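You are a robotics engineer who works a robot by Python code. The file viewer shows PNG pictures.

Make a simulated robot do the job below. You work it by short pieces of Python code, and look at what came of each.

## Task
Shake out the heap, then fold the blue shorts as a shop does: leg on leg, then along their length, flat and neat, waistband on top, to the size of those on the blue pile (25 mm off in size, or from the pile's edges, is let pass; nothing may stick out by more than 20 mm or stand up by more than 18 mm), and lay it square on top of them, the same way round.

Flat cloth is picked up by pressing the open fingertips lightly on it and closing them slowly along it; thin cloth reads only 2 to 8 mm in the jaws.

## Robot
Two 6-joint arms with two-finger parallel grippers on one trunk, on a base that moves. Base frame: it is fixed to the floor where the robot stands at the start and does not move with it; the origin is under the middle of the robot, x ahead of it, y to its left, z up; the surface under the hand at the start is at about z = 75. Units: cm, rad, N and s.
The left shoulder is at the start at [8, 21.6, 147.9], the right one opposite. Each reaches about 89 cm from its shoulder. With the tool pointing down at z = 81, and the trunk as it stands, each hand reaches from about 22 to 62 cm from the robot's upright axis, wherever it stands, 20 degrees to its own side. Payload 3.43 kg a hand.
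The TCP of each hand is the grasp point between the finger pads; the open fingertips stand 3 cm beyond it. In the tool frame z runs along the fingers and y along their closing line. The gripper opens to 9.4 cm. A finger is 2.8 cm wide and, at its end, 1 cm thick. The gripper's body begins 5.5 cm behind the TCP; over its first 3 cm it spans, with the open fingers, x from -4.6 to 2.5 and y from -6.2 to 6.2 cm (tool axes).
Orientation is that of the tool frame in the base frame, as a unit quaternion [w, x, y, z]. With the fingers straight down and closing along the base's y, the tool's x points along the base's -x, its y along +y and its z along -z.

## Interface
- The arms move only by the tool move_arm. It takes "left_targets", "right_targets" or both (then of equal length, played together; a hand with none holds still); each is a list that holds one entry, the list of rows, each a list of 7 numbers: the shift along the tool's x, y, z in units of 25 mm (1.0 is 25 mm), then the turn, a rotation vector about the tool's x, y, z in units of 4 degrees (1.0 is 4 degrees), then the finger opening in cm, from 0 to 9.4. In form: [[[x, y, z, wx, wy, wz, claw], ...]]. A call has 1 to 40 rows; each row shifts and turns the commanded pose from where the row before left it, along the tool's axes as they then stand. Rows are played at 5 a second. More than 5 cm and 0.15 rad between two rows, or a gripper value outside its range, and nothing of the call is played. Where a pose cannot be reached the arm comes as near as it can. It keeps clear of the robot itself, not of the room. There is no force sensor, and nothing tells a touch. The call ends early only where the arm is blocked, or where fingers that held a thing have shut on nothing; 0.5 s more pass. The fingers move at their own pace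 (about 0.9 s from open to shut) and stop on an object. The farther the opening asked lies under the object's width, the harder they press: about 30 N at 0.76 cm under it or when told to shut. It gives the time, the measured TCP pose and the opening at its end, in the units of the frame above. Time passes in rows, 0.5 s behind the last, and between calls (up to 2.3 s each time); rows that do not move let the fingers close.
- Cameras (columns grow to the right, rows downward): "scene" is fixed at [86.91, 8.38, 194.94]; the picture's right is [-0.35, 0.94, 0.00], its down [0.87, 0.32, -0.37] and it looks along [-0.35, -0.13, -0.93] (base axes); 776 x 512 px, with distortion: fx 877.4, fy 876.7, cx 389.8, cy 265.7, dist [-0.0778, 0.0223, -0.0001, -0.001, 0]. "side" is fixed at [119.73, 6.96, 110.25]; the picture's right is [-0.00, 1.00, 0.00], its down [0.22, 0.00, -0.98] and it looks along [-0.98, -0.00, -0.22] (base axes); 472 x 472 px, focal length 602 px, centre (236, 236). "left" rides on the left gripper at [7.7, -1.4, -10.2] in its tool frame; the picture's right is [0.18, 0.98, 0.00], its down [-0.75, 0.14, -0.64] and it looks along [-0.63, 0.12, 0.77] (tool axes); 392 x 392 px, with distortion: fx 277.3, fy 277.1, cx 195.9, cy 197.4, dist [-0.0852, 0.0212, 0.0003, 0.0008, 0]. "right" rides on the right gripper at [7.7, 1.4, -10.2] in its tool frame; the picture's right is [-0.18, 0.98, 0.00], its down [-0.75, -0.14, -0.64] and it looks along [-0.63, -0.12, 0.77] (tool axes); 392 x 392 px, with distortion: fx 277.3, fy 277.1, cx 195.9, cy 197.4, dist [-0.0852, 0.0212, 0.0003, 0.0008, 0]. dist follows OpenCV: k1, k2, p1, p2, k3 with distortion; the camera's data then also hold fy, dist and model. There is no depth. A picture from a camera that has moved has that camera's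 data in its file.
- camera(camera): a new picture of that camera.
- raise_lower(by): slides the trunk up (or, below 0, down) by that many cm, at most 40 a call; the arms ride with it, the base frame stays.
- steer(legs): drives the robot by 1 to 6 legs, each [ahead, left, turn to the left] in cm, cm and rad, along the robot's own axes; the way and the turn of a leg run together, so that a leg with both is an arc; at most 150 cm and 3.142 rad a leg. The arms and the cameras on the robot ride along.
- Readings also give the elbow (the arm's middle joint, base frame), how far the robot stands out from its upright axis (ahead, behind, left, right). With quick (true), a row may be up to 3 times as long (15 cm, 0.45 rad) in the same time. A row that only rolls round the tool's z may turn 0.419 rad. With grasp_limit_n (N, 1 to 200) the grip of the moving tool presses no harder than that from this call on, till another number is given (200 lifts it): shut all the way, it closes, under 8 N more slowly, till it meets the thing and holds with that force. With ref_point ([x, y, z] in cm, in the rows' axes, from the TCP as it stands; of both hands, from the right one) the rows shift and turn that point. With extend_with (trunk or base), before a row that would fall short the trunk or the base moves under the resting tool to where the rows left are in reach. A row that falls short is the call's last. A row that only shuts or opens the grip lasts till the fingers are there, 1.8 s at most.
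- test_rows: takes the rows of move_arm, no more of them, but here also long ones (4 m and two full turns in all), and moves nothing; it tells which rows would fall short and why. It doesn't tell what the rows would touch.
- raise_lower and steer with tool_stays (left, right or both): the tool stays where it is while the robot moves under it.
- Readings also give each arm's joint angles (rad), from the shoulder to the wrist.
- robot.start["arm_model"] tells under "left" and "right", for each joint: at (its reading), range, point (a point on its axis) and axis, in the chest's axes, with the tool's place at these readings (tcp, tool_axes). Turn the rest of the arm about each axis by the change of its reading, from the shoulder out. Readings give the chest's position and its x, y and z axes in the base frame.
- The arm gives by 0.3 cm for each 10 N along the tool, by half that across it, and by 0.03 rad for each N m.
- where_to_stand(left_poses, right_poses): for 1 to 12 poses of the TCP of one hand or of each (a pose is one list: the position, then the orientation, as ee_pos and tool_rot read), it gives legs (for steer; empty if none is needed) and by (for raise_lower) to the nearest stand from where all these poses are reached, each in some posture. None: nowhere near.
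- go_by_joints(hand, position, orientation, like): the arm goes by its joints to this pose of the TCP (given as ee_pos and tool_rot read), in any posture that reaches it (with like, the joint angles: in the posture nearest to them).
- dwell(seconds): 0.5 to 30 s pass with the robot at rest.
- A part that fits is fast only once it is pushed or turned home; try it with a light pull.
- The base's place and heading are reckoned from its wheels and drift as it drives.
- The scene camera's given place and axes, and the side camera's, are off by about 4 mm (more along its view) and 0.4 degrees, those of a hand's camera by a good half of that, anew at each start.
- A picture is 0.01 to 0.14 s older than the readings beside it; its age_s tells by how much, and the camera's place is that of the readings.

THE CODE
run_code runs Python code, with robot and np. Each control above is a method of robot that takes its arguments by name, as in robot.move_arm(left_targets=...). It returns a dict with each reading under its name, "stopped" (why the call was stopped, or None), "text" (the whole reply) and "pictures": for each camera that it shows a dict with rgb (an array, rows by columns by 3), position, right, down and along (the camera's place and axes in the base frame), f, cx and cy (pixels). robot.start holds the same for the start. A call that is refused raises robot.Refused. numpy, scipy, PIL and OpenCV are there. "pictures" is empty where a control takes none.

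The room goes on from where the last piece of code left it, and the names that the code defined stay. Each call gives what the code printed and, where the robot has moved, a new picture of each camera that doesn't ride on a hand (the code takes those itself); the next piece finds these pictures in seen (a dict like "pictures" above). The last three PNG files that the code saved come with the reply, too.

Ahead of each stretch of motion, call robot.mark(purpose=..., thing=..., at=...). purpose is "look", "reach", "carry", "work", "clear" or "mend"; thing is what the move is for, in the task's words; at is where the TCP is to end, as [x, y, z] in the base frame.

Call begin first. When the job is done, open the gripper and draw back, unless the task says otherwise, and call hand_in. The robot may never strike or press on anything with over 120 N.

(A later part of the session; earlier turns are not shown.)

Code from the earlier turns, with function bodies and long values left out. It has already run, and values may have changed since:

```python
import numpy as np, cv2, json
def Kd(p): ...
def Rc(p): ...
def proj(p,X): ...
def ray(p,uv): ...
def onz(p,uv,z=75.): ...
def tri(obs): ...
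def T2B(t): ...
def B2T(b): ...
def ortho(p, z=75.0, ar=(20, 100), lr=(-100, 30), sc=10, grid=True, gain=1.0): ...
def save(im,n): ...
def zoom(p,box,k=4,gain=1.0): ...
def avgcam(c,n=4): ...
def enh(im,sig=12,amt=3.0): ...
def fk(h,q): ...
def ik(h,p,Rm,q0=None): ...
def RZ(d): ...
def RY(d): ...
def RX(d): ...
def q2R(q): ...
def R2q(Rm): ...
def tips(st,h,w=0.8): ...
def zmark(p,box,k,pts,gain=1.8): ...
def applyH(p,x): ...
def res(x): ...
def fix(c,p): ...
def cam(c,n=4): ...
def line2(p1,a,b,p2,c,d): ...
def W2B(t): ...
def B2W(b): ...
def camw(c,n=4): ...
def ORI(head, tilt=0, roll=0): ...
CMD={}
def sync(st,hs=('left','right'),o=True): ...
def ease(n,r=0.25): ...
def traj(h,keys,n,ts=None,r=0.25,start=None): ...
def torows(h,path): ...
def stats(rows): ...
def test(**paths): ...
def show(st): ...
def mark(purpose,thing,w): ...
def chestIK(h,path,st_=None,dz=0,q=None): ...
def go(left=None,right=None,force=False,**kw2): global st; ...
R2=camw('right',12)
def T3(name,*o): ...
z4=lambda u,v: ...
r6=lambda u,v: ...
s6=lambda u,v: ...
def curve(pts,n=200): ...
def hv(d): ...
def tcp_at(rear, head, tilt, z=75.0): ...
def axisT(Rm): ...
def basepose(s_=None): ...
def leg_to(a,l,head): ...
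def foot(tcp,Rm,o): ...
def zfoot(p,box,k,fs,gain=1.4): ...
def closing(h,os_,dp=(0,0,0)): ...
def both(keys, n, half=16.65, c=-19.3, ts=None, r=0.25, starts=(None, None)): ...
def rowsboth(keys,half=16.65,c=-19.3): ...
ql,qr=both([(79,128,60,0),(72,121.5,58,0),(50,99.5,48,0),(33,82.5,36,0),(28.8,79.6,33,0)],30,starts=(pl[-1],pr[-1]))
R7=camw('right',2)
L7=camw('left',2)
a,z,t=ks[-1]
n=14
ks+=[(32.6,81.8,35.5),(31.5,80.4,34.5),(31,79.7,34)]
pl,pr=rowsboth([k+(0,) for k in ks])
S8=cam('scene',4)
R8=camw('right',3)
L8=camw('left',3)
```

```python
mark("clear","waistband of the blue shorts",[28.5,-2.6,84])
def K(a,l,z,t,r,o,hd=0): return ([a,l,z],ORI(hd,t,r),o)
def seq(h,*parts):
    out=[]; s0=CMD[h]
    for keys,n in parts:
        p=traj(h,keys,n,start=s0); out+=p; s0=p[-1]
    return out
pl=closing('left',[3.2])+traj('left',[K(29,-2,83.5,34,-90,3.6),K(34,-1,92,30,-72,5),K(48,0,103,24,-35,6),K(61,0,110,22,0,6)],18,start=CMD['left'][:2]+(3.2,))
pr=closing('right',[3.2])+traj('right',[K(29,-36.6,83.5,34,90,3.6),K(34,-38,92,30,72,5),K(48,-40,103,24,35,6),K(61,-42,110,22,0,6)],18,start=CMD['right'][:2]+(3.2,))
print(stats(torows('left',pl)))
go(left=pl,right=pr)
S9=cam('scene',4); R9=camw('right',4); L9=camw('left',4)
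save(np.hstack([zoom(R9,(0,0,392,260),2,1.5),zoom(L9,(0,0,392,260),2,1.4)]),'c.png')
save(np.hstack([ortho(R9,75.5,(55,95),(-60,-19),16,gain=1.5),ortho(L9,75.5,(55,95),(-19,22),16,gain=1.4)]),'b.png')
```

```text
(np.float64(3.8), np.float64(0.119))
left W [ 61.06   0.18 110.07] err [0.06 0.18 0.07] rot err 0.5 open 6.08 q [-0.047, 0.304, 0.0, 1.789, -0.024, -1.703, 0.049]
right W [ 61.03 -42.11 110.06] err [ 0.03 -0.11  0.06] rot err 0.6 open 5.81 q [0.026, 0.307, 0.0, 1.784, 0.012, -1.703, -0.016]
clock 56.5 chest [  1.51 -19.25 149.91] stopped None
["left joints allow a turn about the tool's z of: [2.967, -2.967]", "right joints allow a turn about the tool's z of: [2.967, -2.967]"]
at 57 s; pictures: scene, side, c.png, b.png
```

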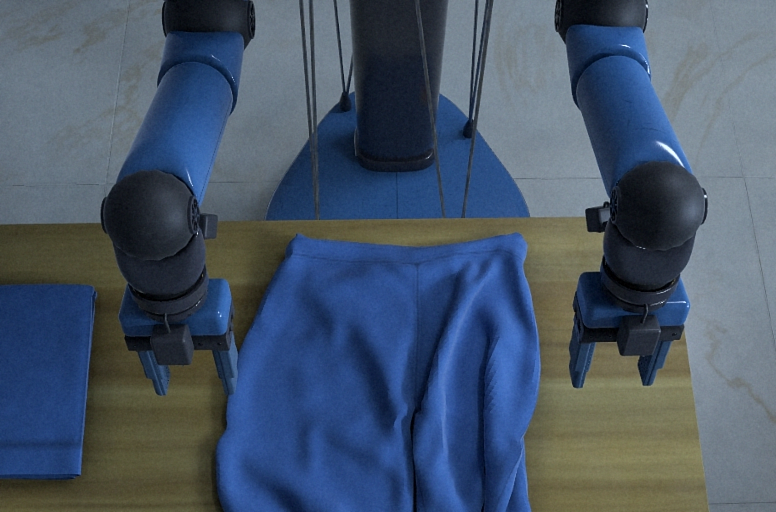

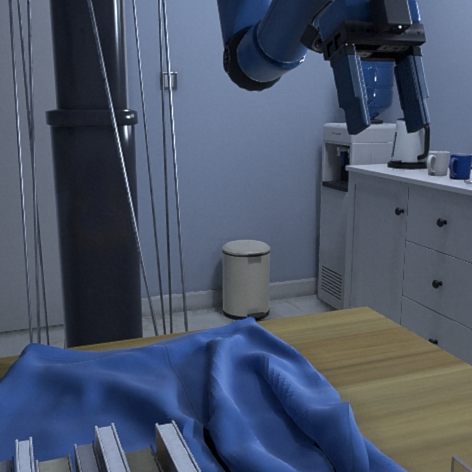

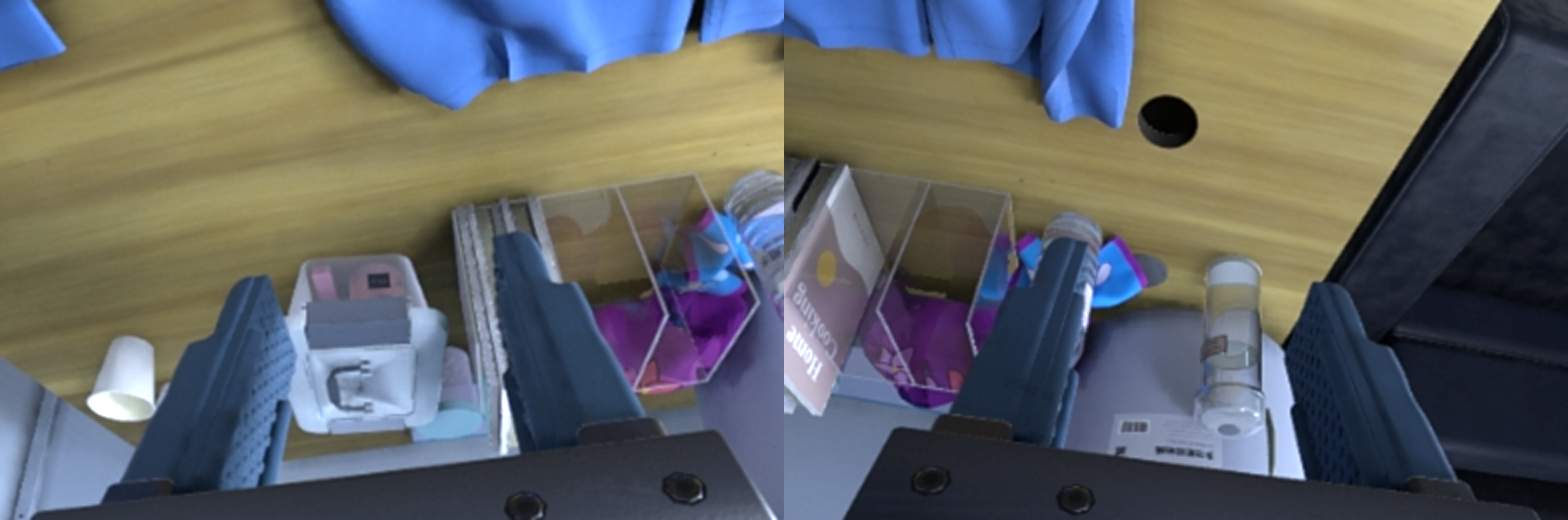

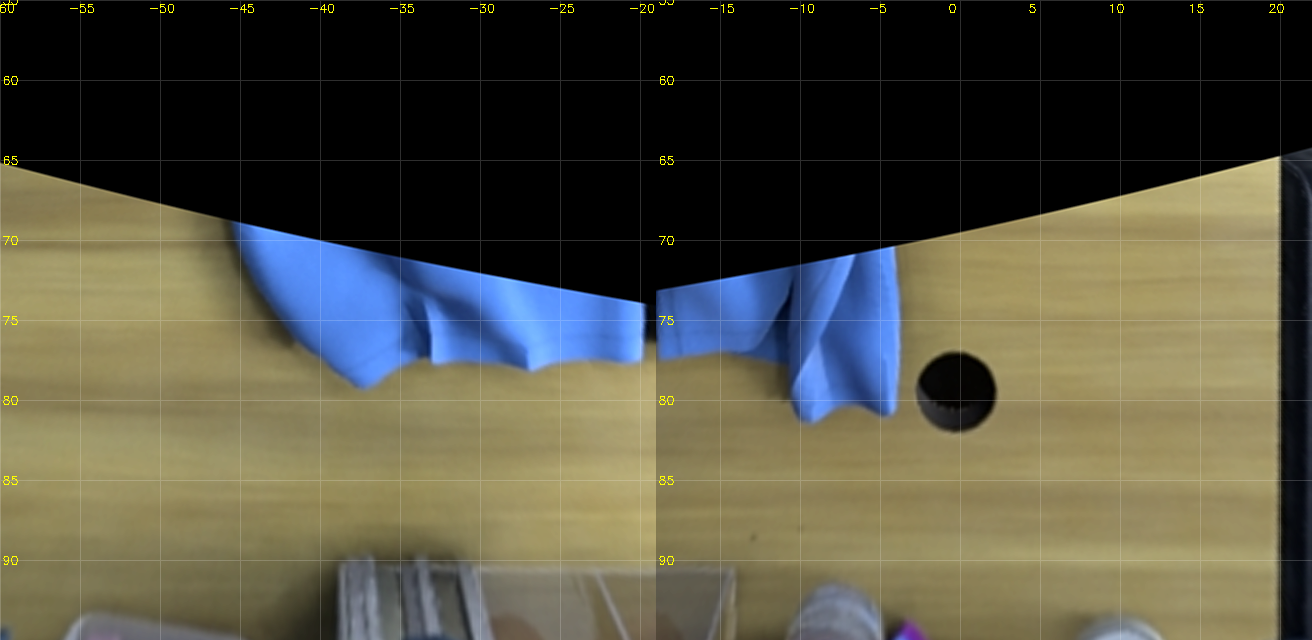

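```python
mark("look","blue pile",[53,-53,104])
pr=traj('right',[([53,-53,104],ORI(-88,17),9.4)],13)
print(stats(torows('right',pr)))
go(right=pr)
RP=camw('right',12)
save(zoom(RP,(0,0,392,260),4,1.6),'c.png')
save(ortho(RP,77.3,(30,76),(-102,-56),24,gain=1.6),'b.png')
```

```text
(np.float64(1.41), np.float64(0.146))
left W [ 61.1    0.18 110.11] err [0.1  0.18 0.11] rot err 0.7 open 6.08 q [-0.047, 0.304, 0.0, 1.789, -0.024, -1.703, 0.047]
right W [ 52.99 -53.02 104.07] err [-0.01 -0.02  0.07] rot err 0.5 open 9.39 q [0.141, 0.257, 0.0, 1.682, -0.298, -1.868, 1.3]
clock 59.4 chest [  1.51 -19.26 149.91] stopped None
["right joints allow a turn about the tool's z of: [1.571, -4.189]"]
at 59 s; pictures: scene, side, c.png, b.png
```

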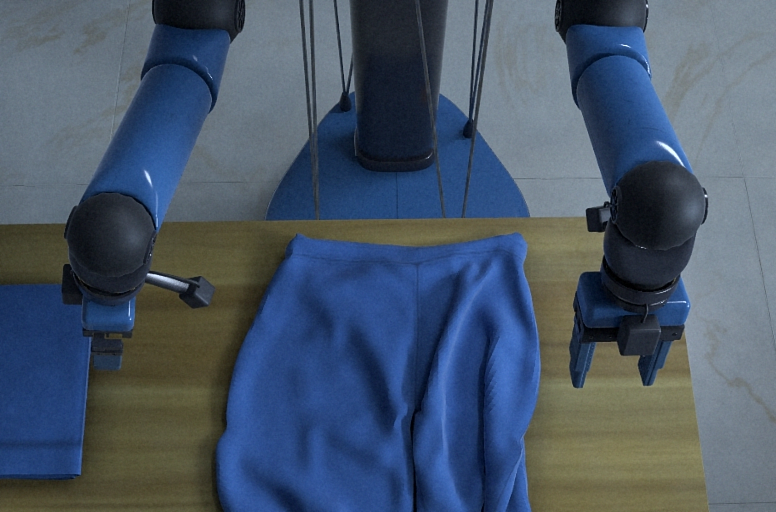

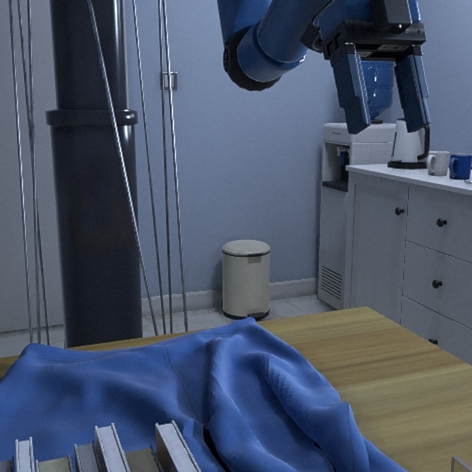

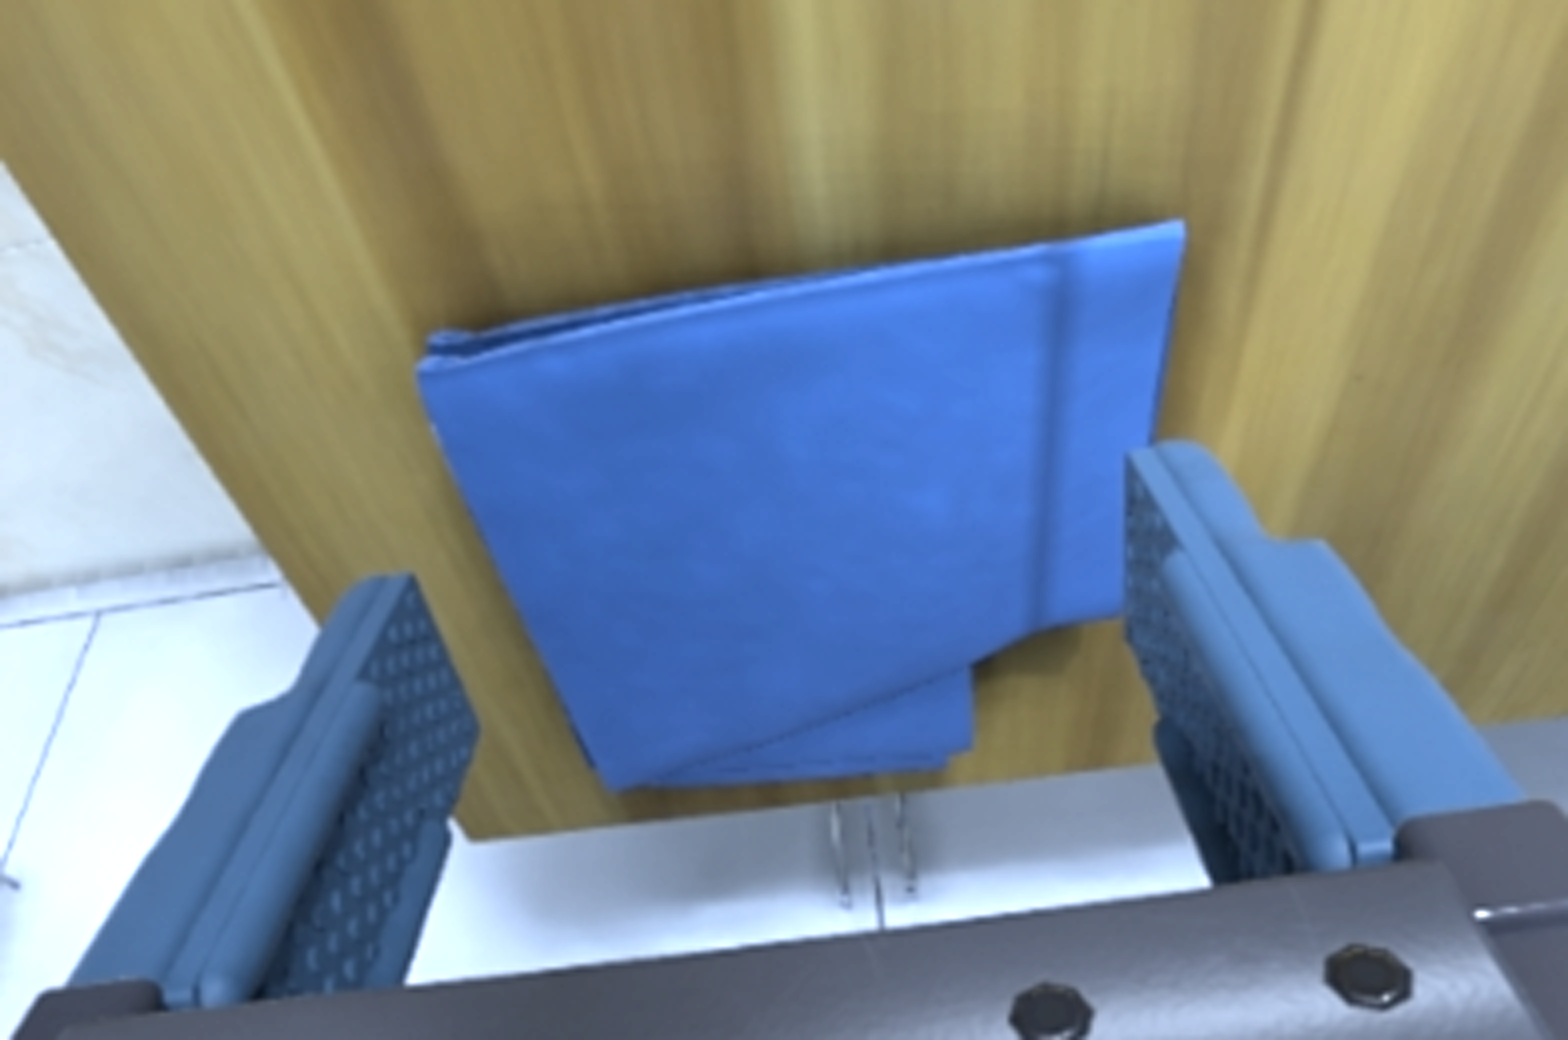

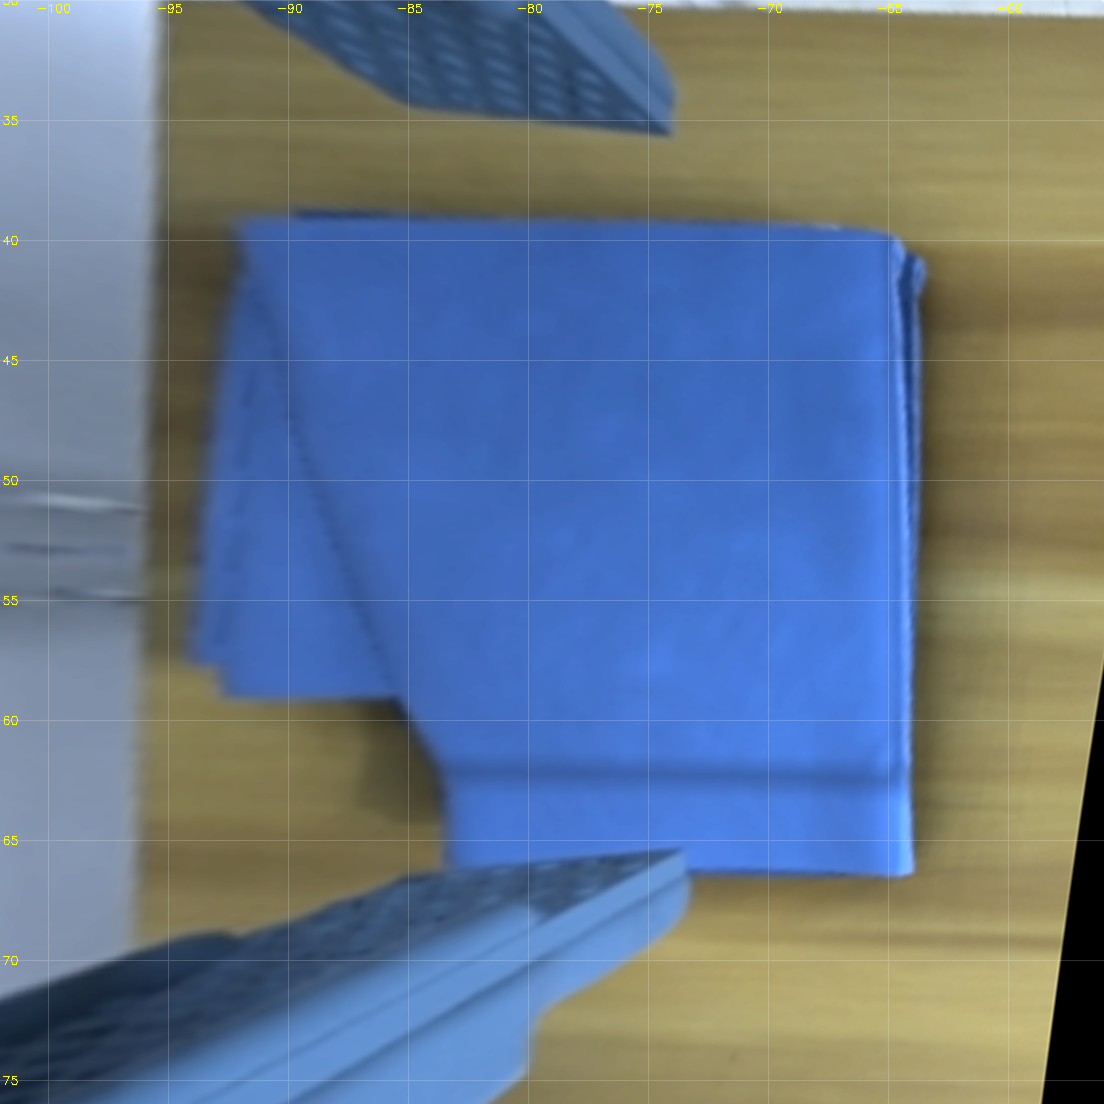

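```python
T3('pile far-left',(RP,z4(1184,222)),(S9,[80.6,475]))
T3('pile near-left',(RP,z4(420,368)),(S9,[94,287]),(R2 if False else S9,[94,287]))
mark("reach","outer hem corners of the blue shorts",[73,-8,89])
pr=traj('right',[([65.5,-41,107],ORI(0,13),7)],13)
pl=traj('left',[([66.5,-8,108],ORI(0,14),7)],13)
print(stats(torows('right',pr)))
go(left=pl,right=pr)
st=robot.steer(legs=[[6.5,0,0]]); print(basepose(),[l for l in st['text'].split('\n') if 'short' in l or 'bump' in l],st['clock'])
st=robot.raise_lower(by=-19); sync(st,o=False); show(st)
S10=cam('scene',4); R10=camw('right',6); L10=camw('left',6); D10=cam('side',3)
save(np.hstack([zoom(R10,(60,0,330,230),3,1.5),zoom(L10,(60,0,330,230),3,1.3)]),'c.png')
save(np.hstack([ortho(R10,75.5,(65,92),(-55,-25),24,gain=1.5),ortho(L10,75.5,(65,92),(-22,8),24,gain=1.3)]),'b.png')
```

```text
pile far-left [ 66.81 -64.04  76.58] [0.45, 0.45]
pile near-left [ 40.79 -63.89  78.58] [0.22, 0.11, 0.11]
(np.float64(1.66), np.float64(0.146))
left W [ 66.64  -7.85 108.08] err [0.14 0.15 0.08] rot err 0.4 open 6.95 q [-0.19, 0.543, 0.0, 1.372, -0.051, -1.67, 0.187]
right W [ 65.55 -41.09 107.11] err [ 0.05 -0.09  0.11] rot err 0.4 open 6.92 q [0.003, 0.492, 0.0, 1.428, 0.003, -1.691, 0.002]
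clock 62.6 chest [  1.5  -19.26 149.91] stopped None
["left joints allow a turn about the tool's z of: [3.142, -2.793]", "right joints allow a turn about the tool's z of: [2.967, -2.967]"]
(np.float64(8.336311505157498), np.float64(-19.28844917254683), np.float64(-0.1019425317793547)) [] 64.5
left W [73.19 -7.81 89.15] err [0. 0. 0.] rot err 0.0 open 6.95 q [-0.19, 0.543, 0.0, 1.374, -0.051, -1.674, 0.187]
right W [ 72.21 -41.08  88.23] err [0. 0. 0.] rot err 0.0 open 6.92 q [0.003, 0.496, 0.0, 1.428, 0.003, -1.695, 0.002]
clock 67.3 chest [  8.06 -19.28 130.85] stopped None
at 67 s; pictures: scene, side, c.png, b.png
```

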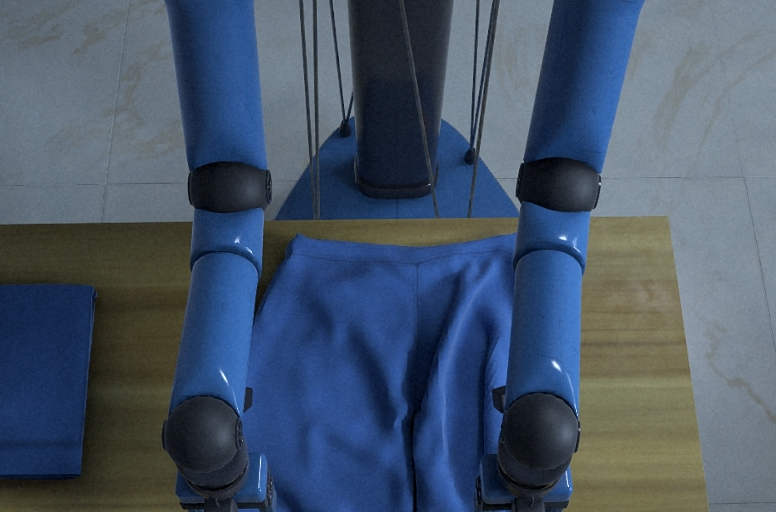

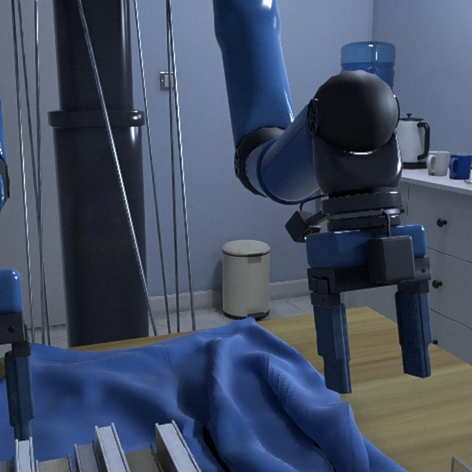

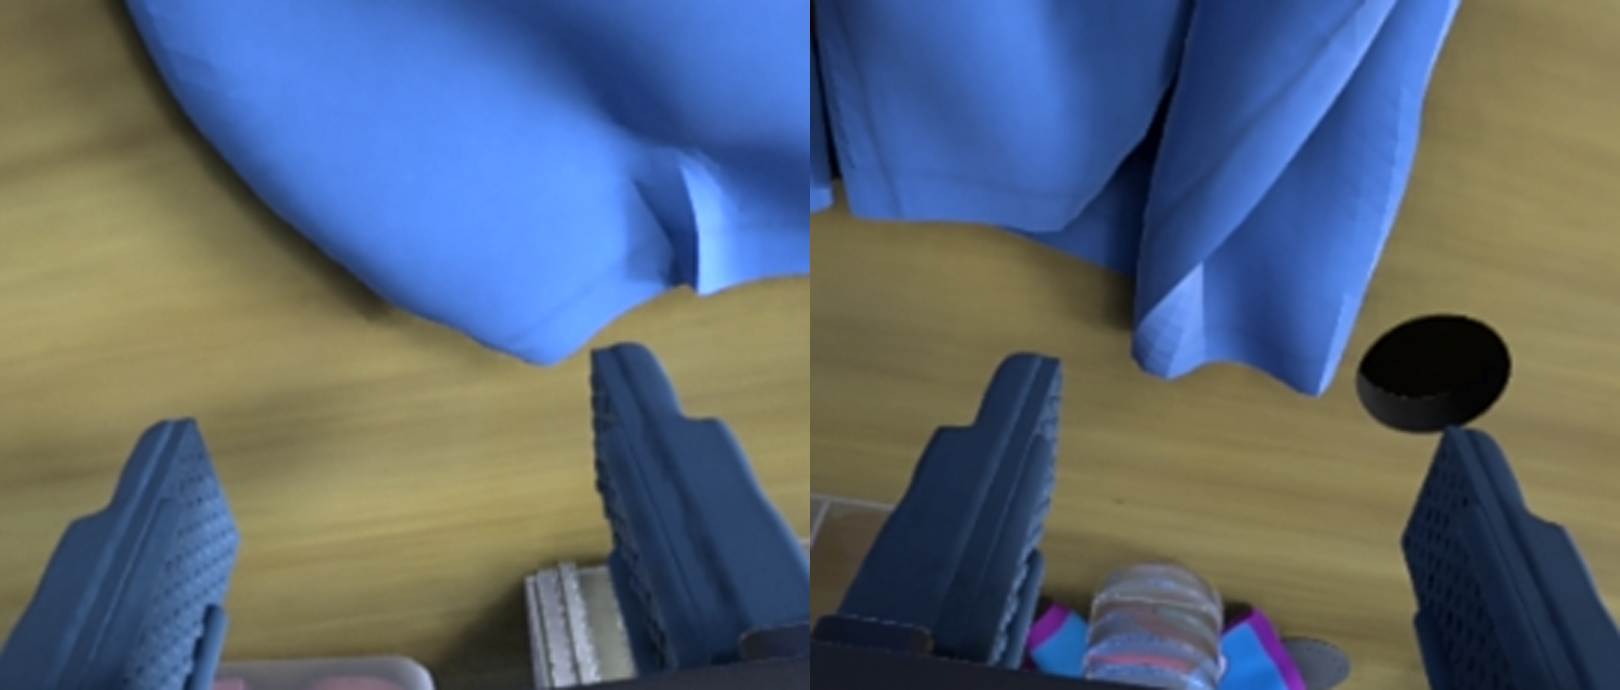

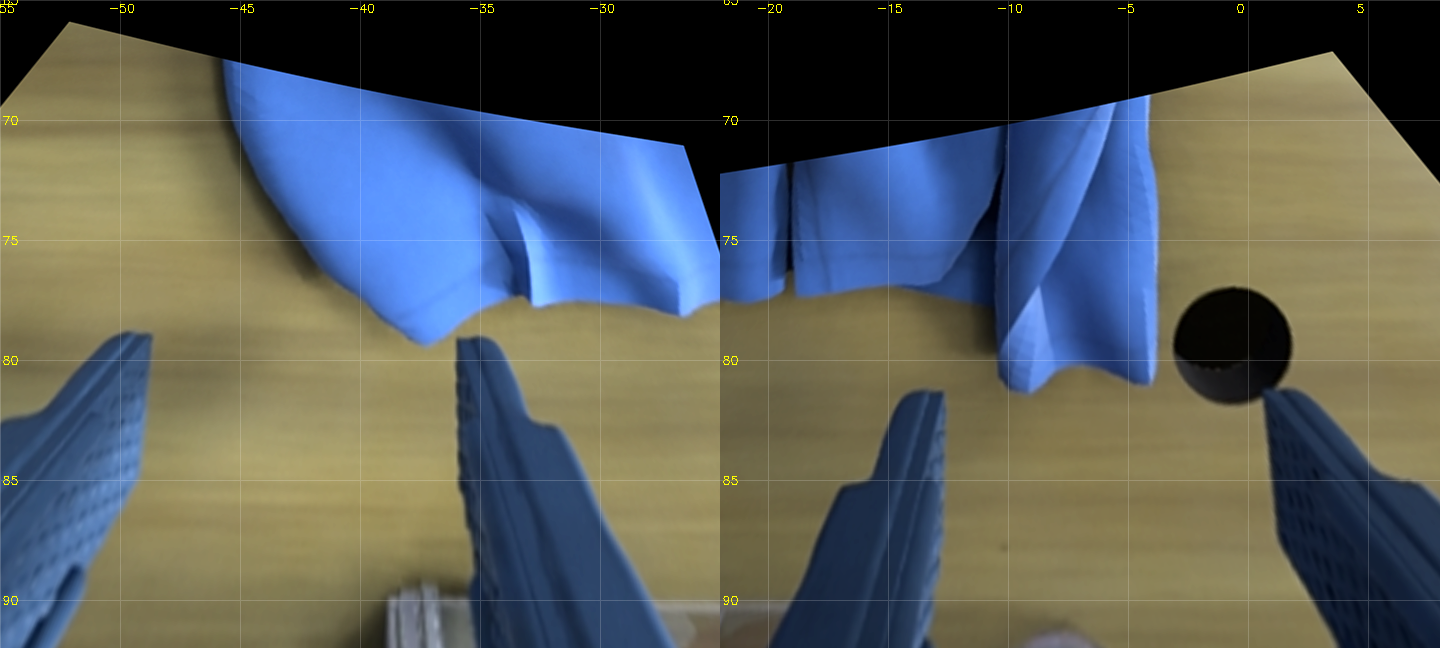

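```python
R10=camw('right',20); L10=camw('left',12); S10=cam('scene',10)
a=zoom(R10,(90,0,392,135),5,1.3)
save(np.vstack([a,np.dstack([enh(a,14,4)]*3)]),'a.png')
a=zoom(S9,(205,330,425,512),4,1.7)
save(np.hstack([a,np.dstack([enh(a,14,3)]*3)]),'b.png')
r3=lambda u,v:[60+u/3-.33,v/3-.33]
z2=lambda u,v:[u/2-.25,v/2-.25]
T3('R tip',(R10,r3(548,364)),(R9,z2(457,109)))
T3('R pleat',(R10,r3(700,294)),(R9,z2(511,82)))
T3('L crest',(L10,r3(1168-810,378)),(L9,z2(1060-784,122)))
T3('L outer',(L10,r3(1320-810,395)),(L9,z2(1120-784,127)))
T3('L inner',(L10,r3(852-810,217)),(L9,z2(938-784,57)))
print('hole',B2T(onz(L10,[r3(1434-810,373)],75)),B2T(onz(L9,[z2(1168-784,121)],75)))
```

```text
R tip [ 78.46 -37.42  76.61] [0.01, 0.01]
R pleat [ 77.14 -33.07  76.38] [0.04, 0.04]
L crest [81.01 -9.12 75.95] [0.03, 0.03]
L outer [80.55 -4.12 75.91] [0.05, 0.05]
L inner [ 74.91 -17.24  79.29] [0.02, 0.02]
hole [[79.57 -0.46 75.  ]] [[79.68 -0.22 75.  ]]
at 67 s; pictures: a.png, b.png
```

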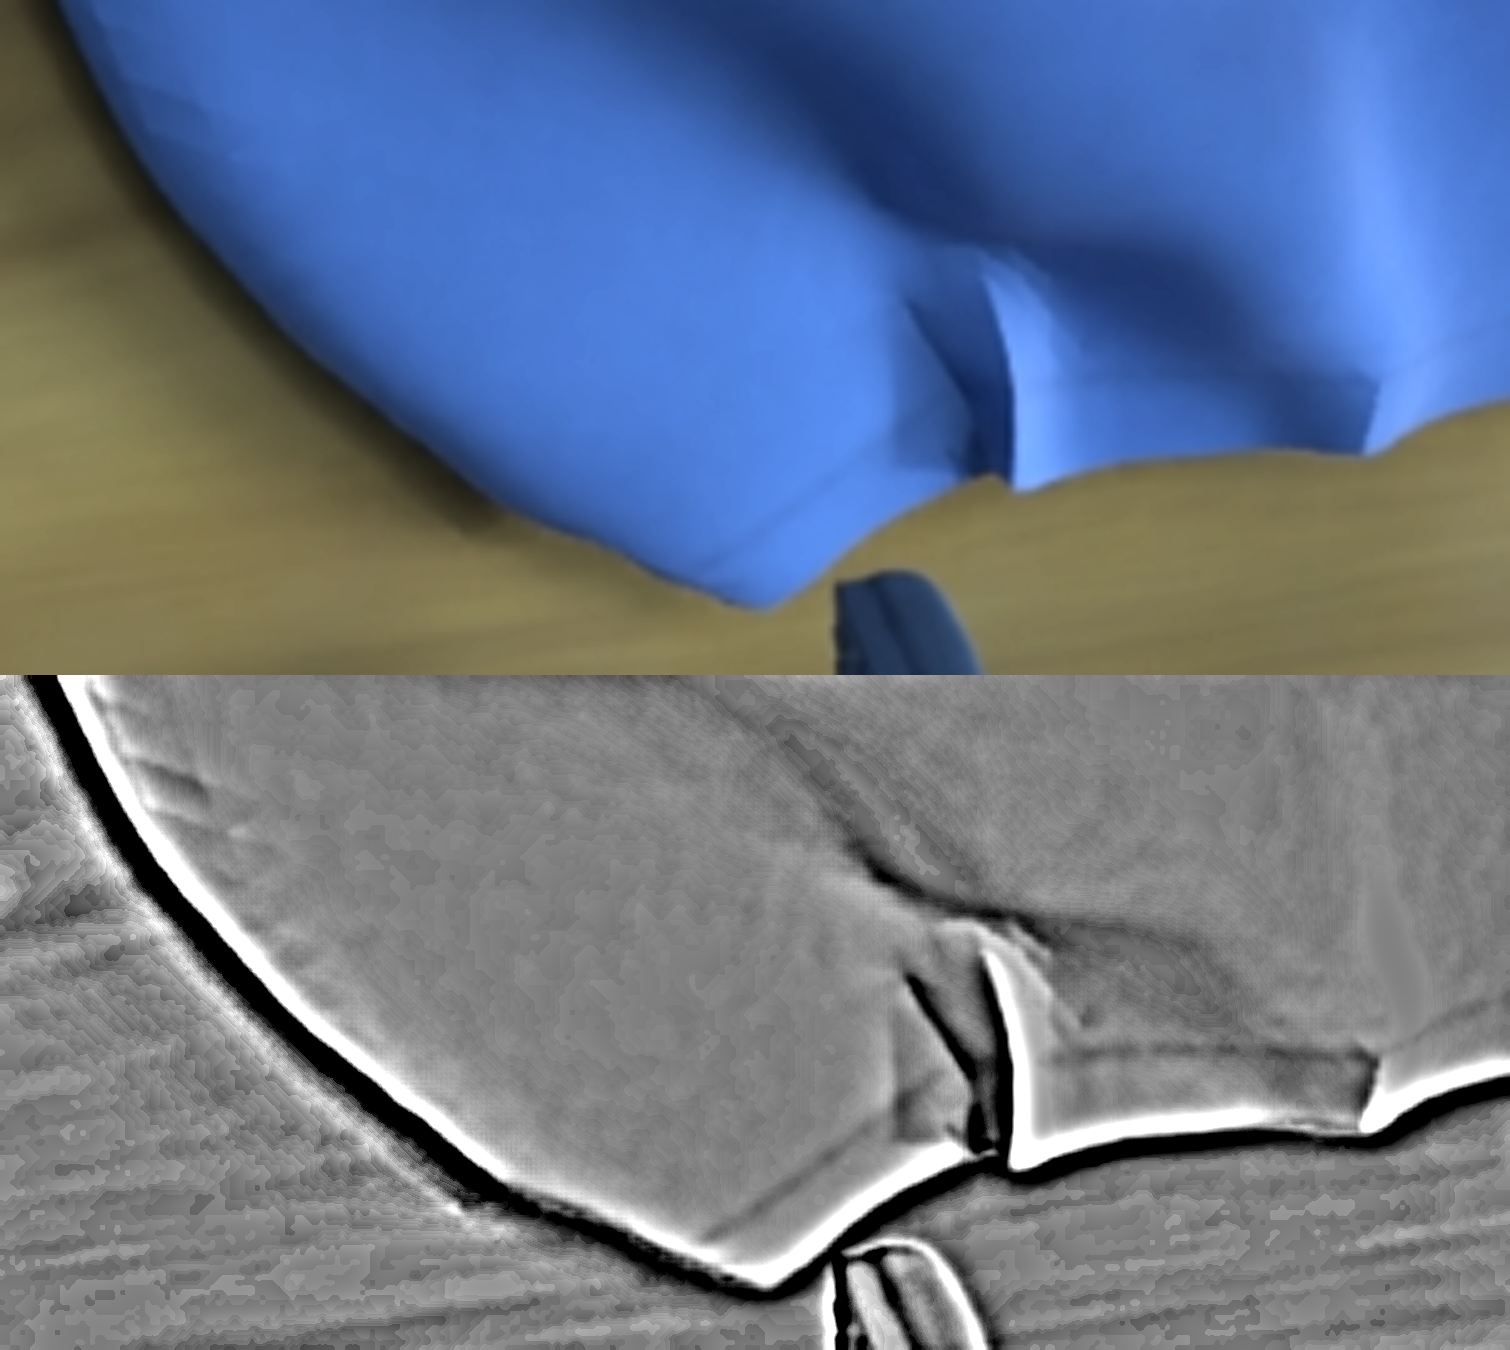

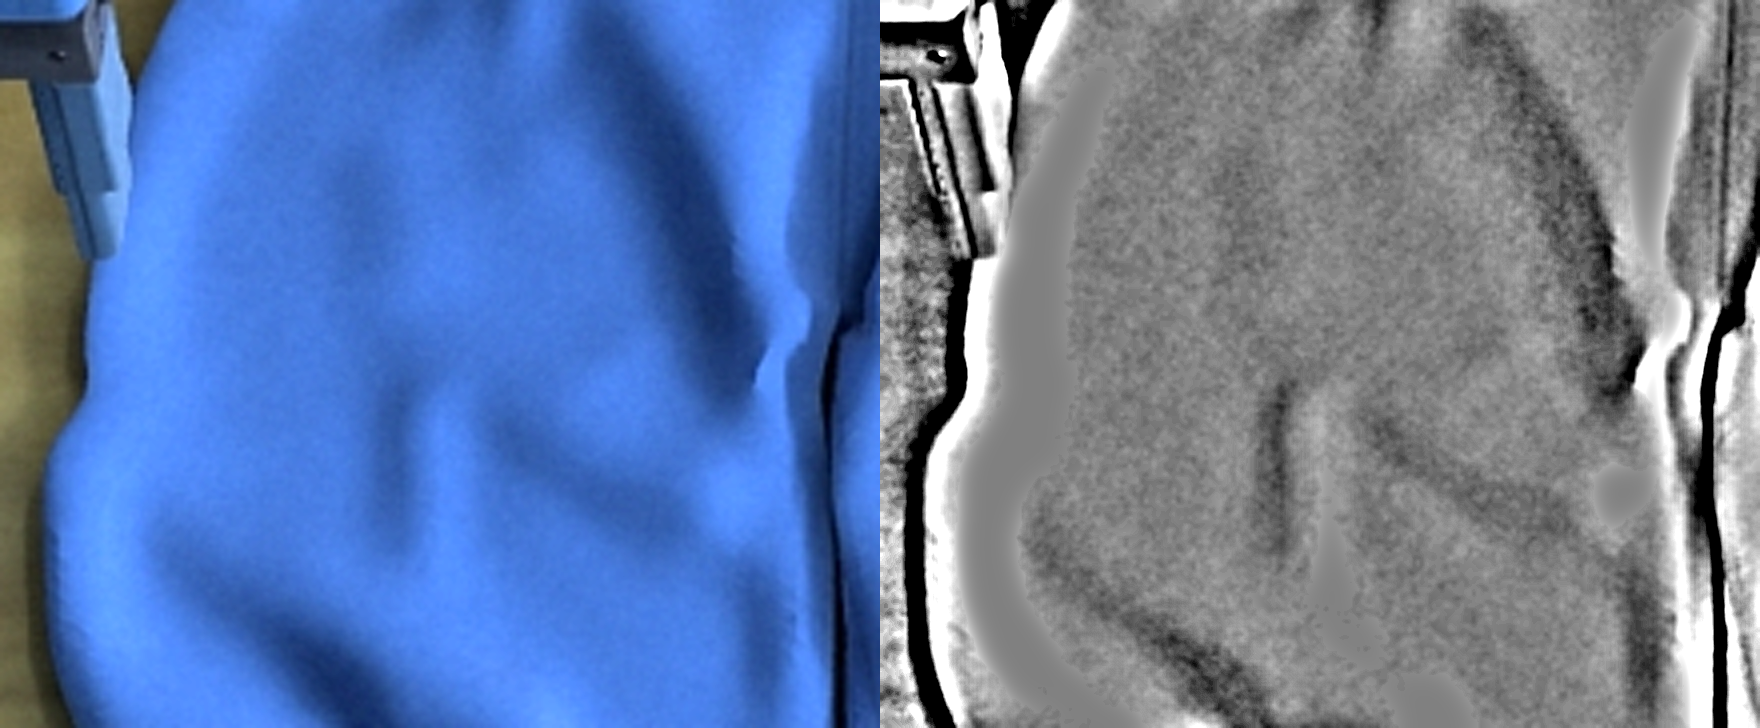

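```python
tL=tcp_at([77.7,-9.4],0,16,75.3); tR=tcp_at([75.4,-40.2],45,13,75.5)
print(tL,tR)
OL=ORI(0,16); OR_=ORI(45,13)
pl=traj('left',[(tL-5*axisT(OL),OL,3.8),(tL,OL,3.8)],9)
pr=traj('right',[(tR-5*axisT(OR_),ORI(35,13),4.4),(tR,OR_,4.4)],9)
test(left=pl,right=pr)
print(chestIK('left',pl)[-1],chestIK('right',pr)[-1])
save(np.hstack([zfoot(R10,(100,20,300,160),4,foot(tR,OR_,4.4)),zfoot(L10,(100,20,300,160),4,foot(tL,OL,3.8),1.2)]),'a.png')
```

```text
[78.12 -9.4  78.54] [ 75.82 -39.78  78.72]
left_targets 9 (np.float64(1.66), np.float64(0.008))
right_targets 9 (np.float64(2.5), np.float64(0.108))
every row is in reach
[-0.2   0.72  0.73 -0.06 -1.17  0.22  0.  ] [ 0.04  0.66  0.84  0.17 -1.35 -0.85  0.  ]
at 67 s; pictures: scene, side, a.png
```

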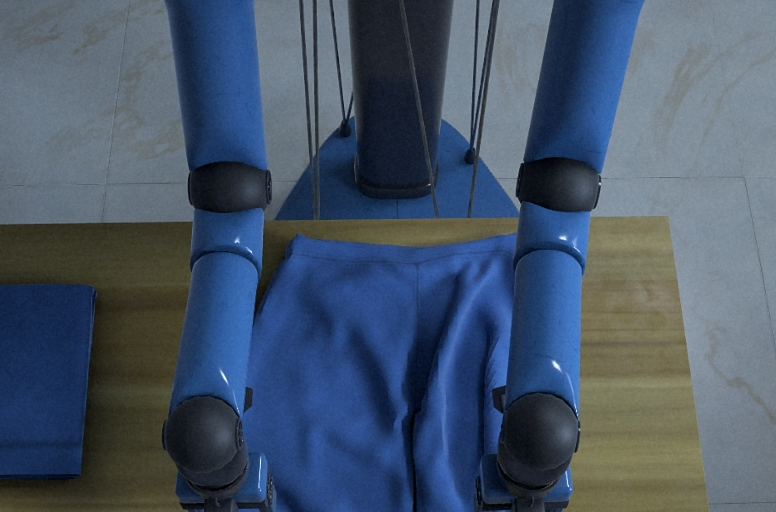

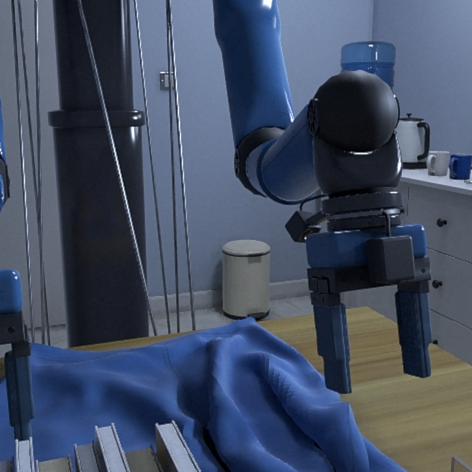

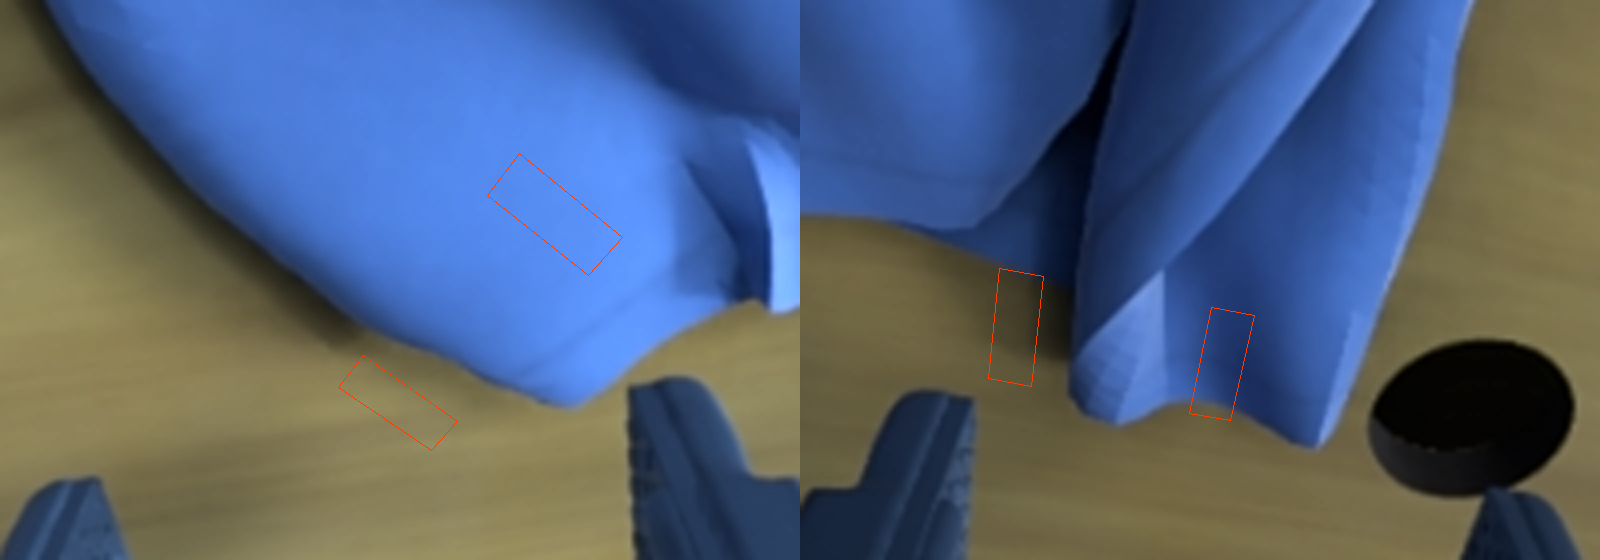

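```python
tR=tR+0.5*hv(-45)
mark("reach","outer hem corners of the blue shorts",tL)
pl=traj('left',[(tL-5*axisT(OL),OL,3.8),(tL,OL,3.8)],10)
pr=traj('right',[(tR-5*axisT(OR_),ORI(35,13),4.4),(tR,OR_,4.4)],10)
go(left=pl,right=pr)
R11=camw('right',4); L11=camw('left',4)
save(np.hstack([zoom(R11,(60,0,330,230),3,1.6),zoom(L11,(60,0,330,230),3,1.4)]),'c.png')
```

```text
left W [78.05 -9.4  78.64] err [-0.07 -0.    0.1 ] rot err 0.2 open 3.8 q [-0.201, 0.709, 0.0, 0.745, -0.056, -1.176, 0.216]
right W [ 76.06 -40.08  78.73] err [-0.11  0.05  0.01] rot err 0.3 open 4.48 q [0.042, 0.677, 0.0, 0.815, 0.175, -1.342, -0.855]
clock 69.8 chest [  8.   -19.3  130.85] stopped None
["left joints allow a turn about the tool's z of: [3.142, -2.793]", "right joints allow a turn about the tool's z of: [3.84, -2.094]"]
at 70 s; pictures: scene, side, c.png
```

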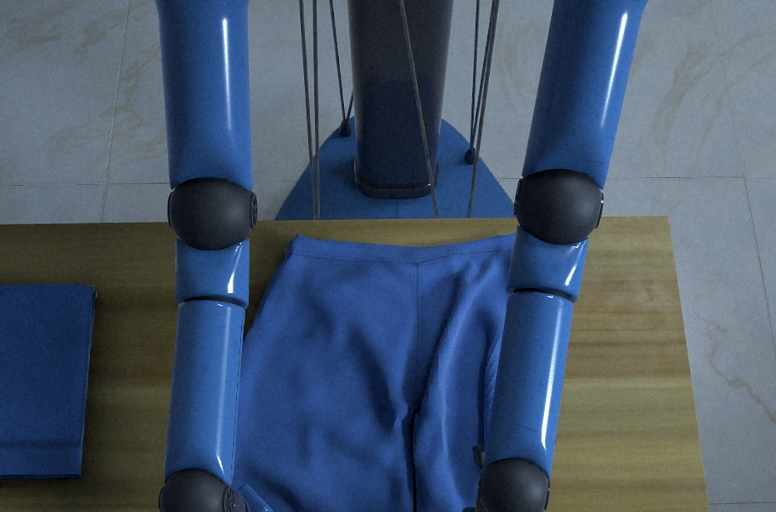

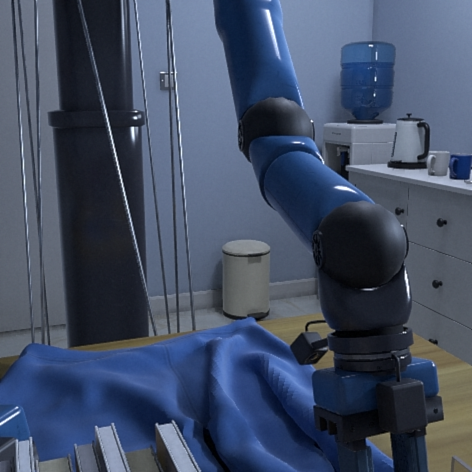

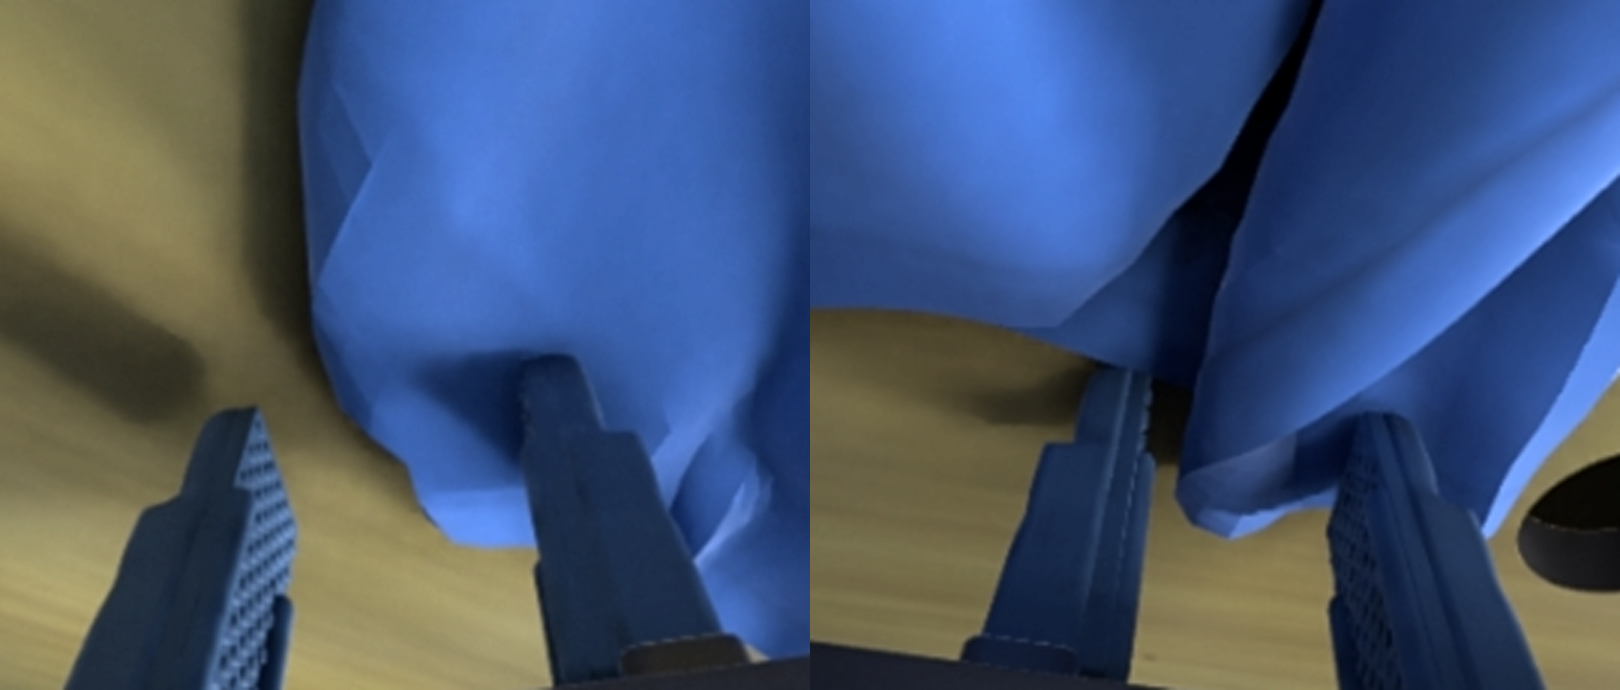

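```python
go(left=closing('left',[3.2,2.6,2.0,1.4,0,0],(0,0,-0.1)),right=closing('right',[3.7,3.0,2.3,1.6,0,0],(0,0,-0.1)))
mark("work","legs of the blue shorts (pull flat)",[77.5,5,84.5])
pl=traj('left',[([78.2,-7,82],ORI(0,16),0),([77.5,5,85],ORI(0,14),0)],10)
pr=traj('right',[([76.2,-40.3,82],ORI(38,13),0),([76.3,-42,86],ORI(10,13),0)],10)
go(left=pl,right=pr)
R11=camw('right',4); L11=camw('left',4); S11=cam('scene',3)
save(np.hstack([zoom(R11,(0,0,392,260),2,1.6),zoom(L11,(0,0,392,260),2,1.4)]),'c.png')
```

```text
left W [78.11 -9.42 78.6 ] err [-0.01 -0.02  0.16] rot err 0.3 open 0.27 q [-0.202, 0.712, 0.0, 0.735, -0.059, -1.171, 0.218]
right W [ 76.15 -40.14  78.8 ] err [-0.02 -0.    0.18] rot err 0.1 open 0.3 q [0.044, 0.681, 0.0, 0.81, 0.173, -1.34, -0.855]
clock 72.5 chest [  7.97 -19.29 130.85] stopped None
["left joints allow a turn about the tool's z of: [3.142, -2.793]", "right joints allow a turn about the tool's z of: [3.84, -2.094]"]
left W [77.52  4.95 84.89] err [ 0.02 -0.05 -0.11] rot err 0.3 open 0.27 q [0.049, 0.639, 0.0, 1.077, 0.009, -1.471, -0.049]
right W [ 76.26 -41.99  85.91] err [-0.04  0.01 -0.09] rot err 0.3 open 0.27 q [0.033, 0.614, 0.0, 1.152, 0.051, -1.548, -0.204]
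clock 75.1 chest [  8.1  -19.29 130.84] stopped None
["left joints allow a turn about the tool's z of: [2.967, -2.967]", "right joints allow a turn about the tool's z of: [3.142, -2.793]"]
at 75 s; pictures: scene, side, c.png
```

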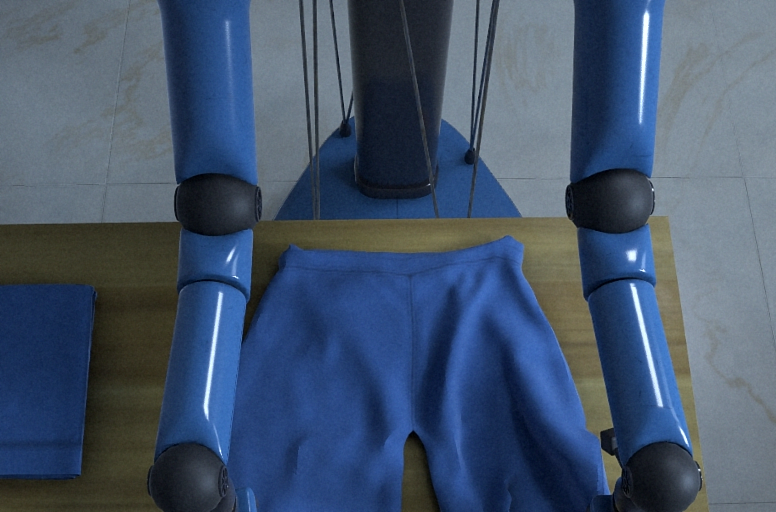

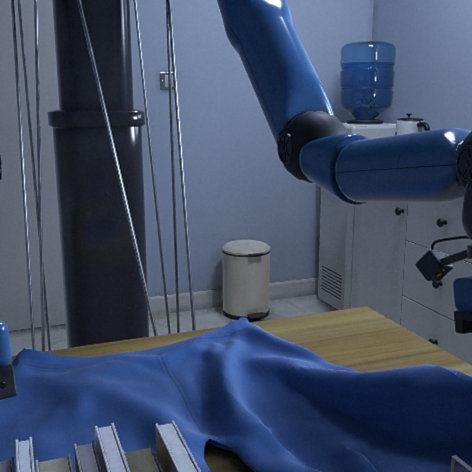

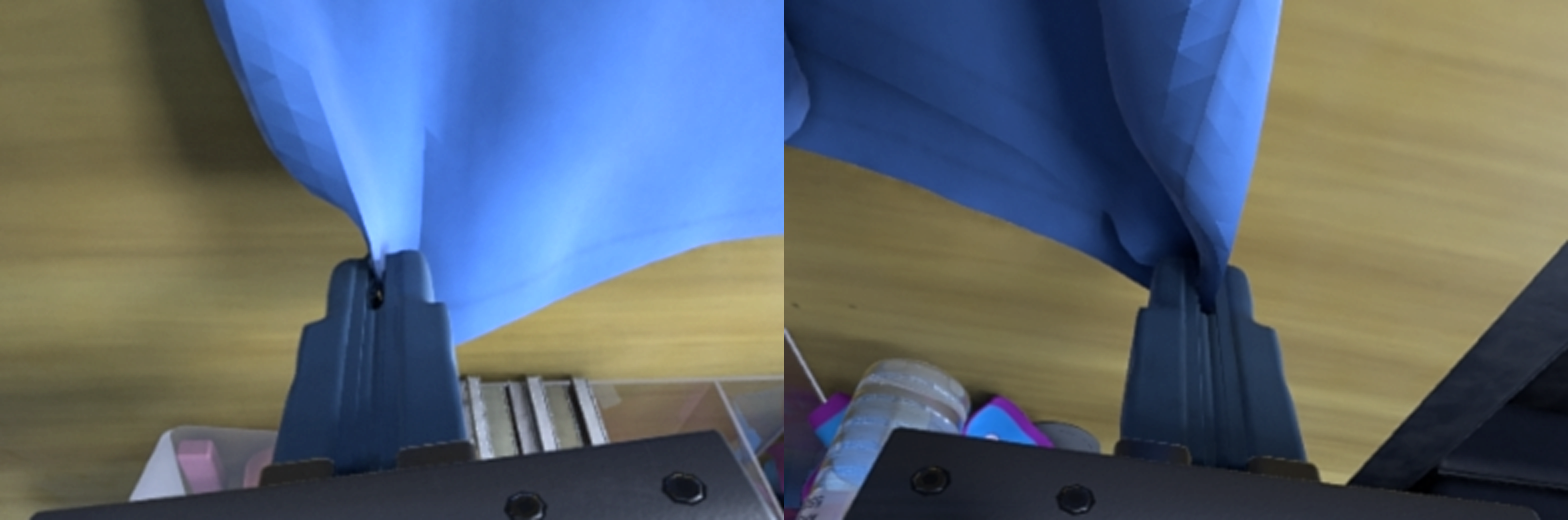

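```python
R11=camw('right',10); L11=camw('left',10); S11=cam('scene',6); D11=cam('side',6)
a=zoom(R11,(60,0,392,200),4,1.3)
save(np.vstack([a,np.dstack([enh(a,14,4)]*3)]),'a.png')
save(ortho(S11,75.5,(24,74),(-60,22),16,gain=1.7),'b.png')
save(zoom(D11,(0,300,472,472),3,1.9),'c.png')
```

```text
at 75 s; pictures: a.png, b.png, c.png
```

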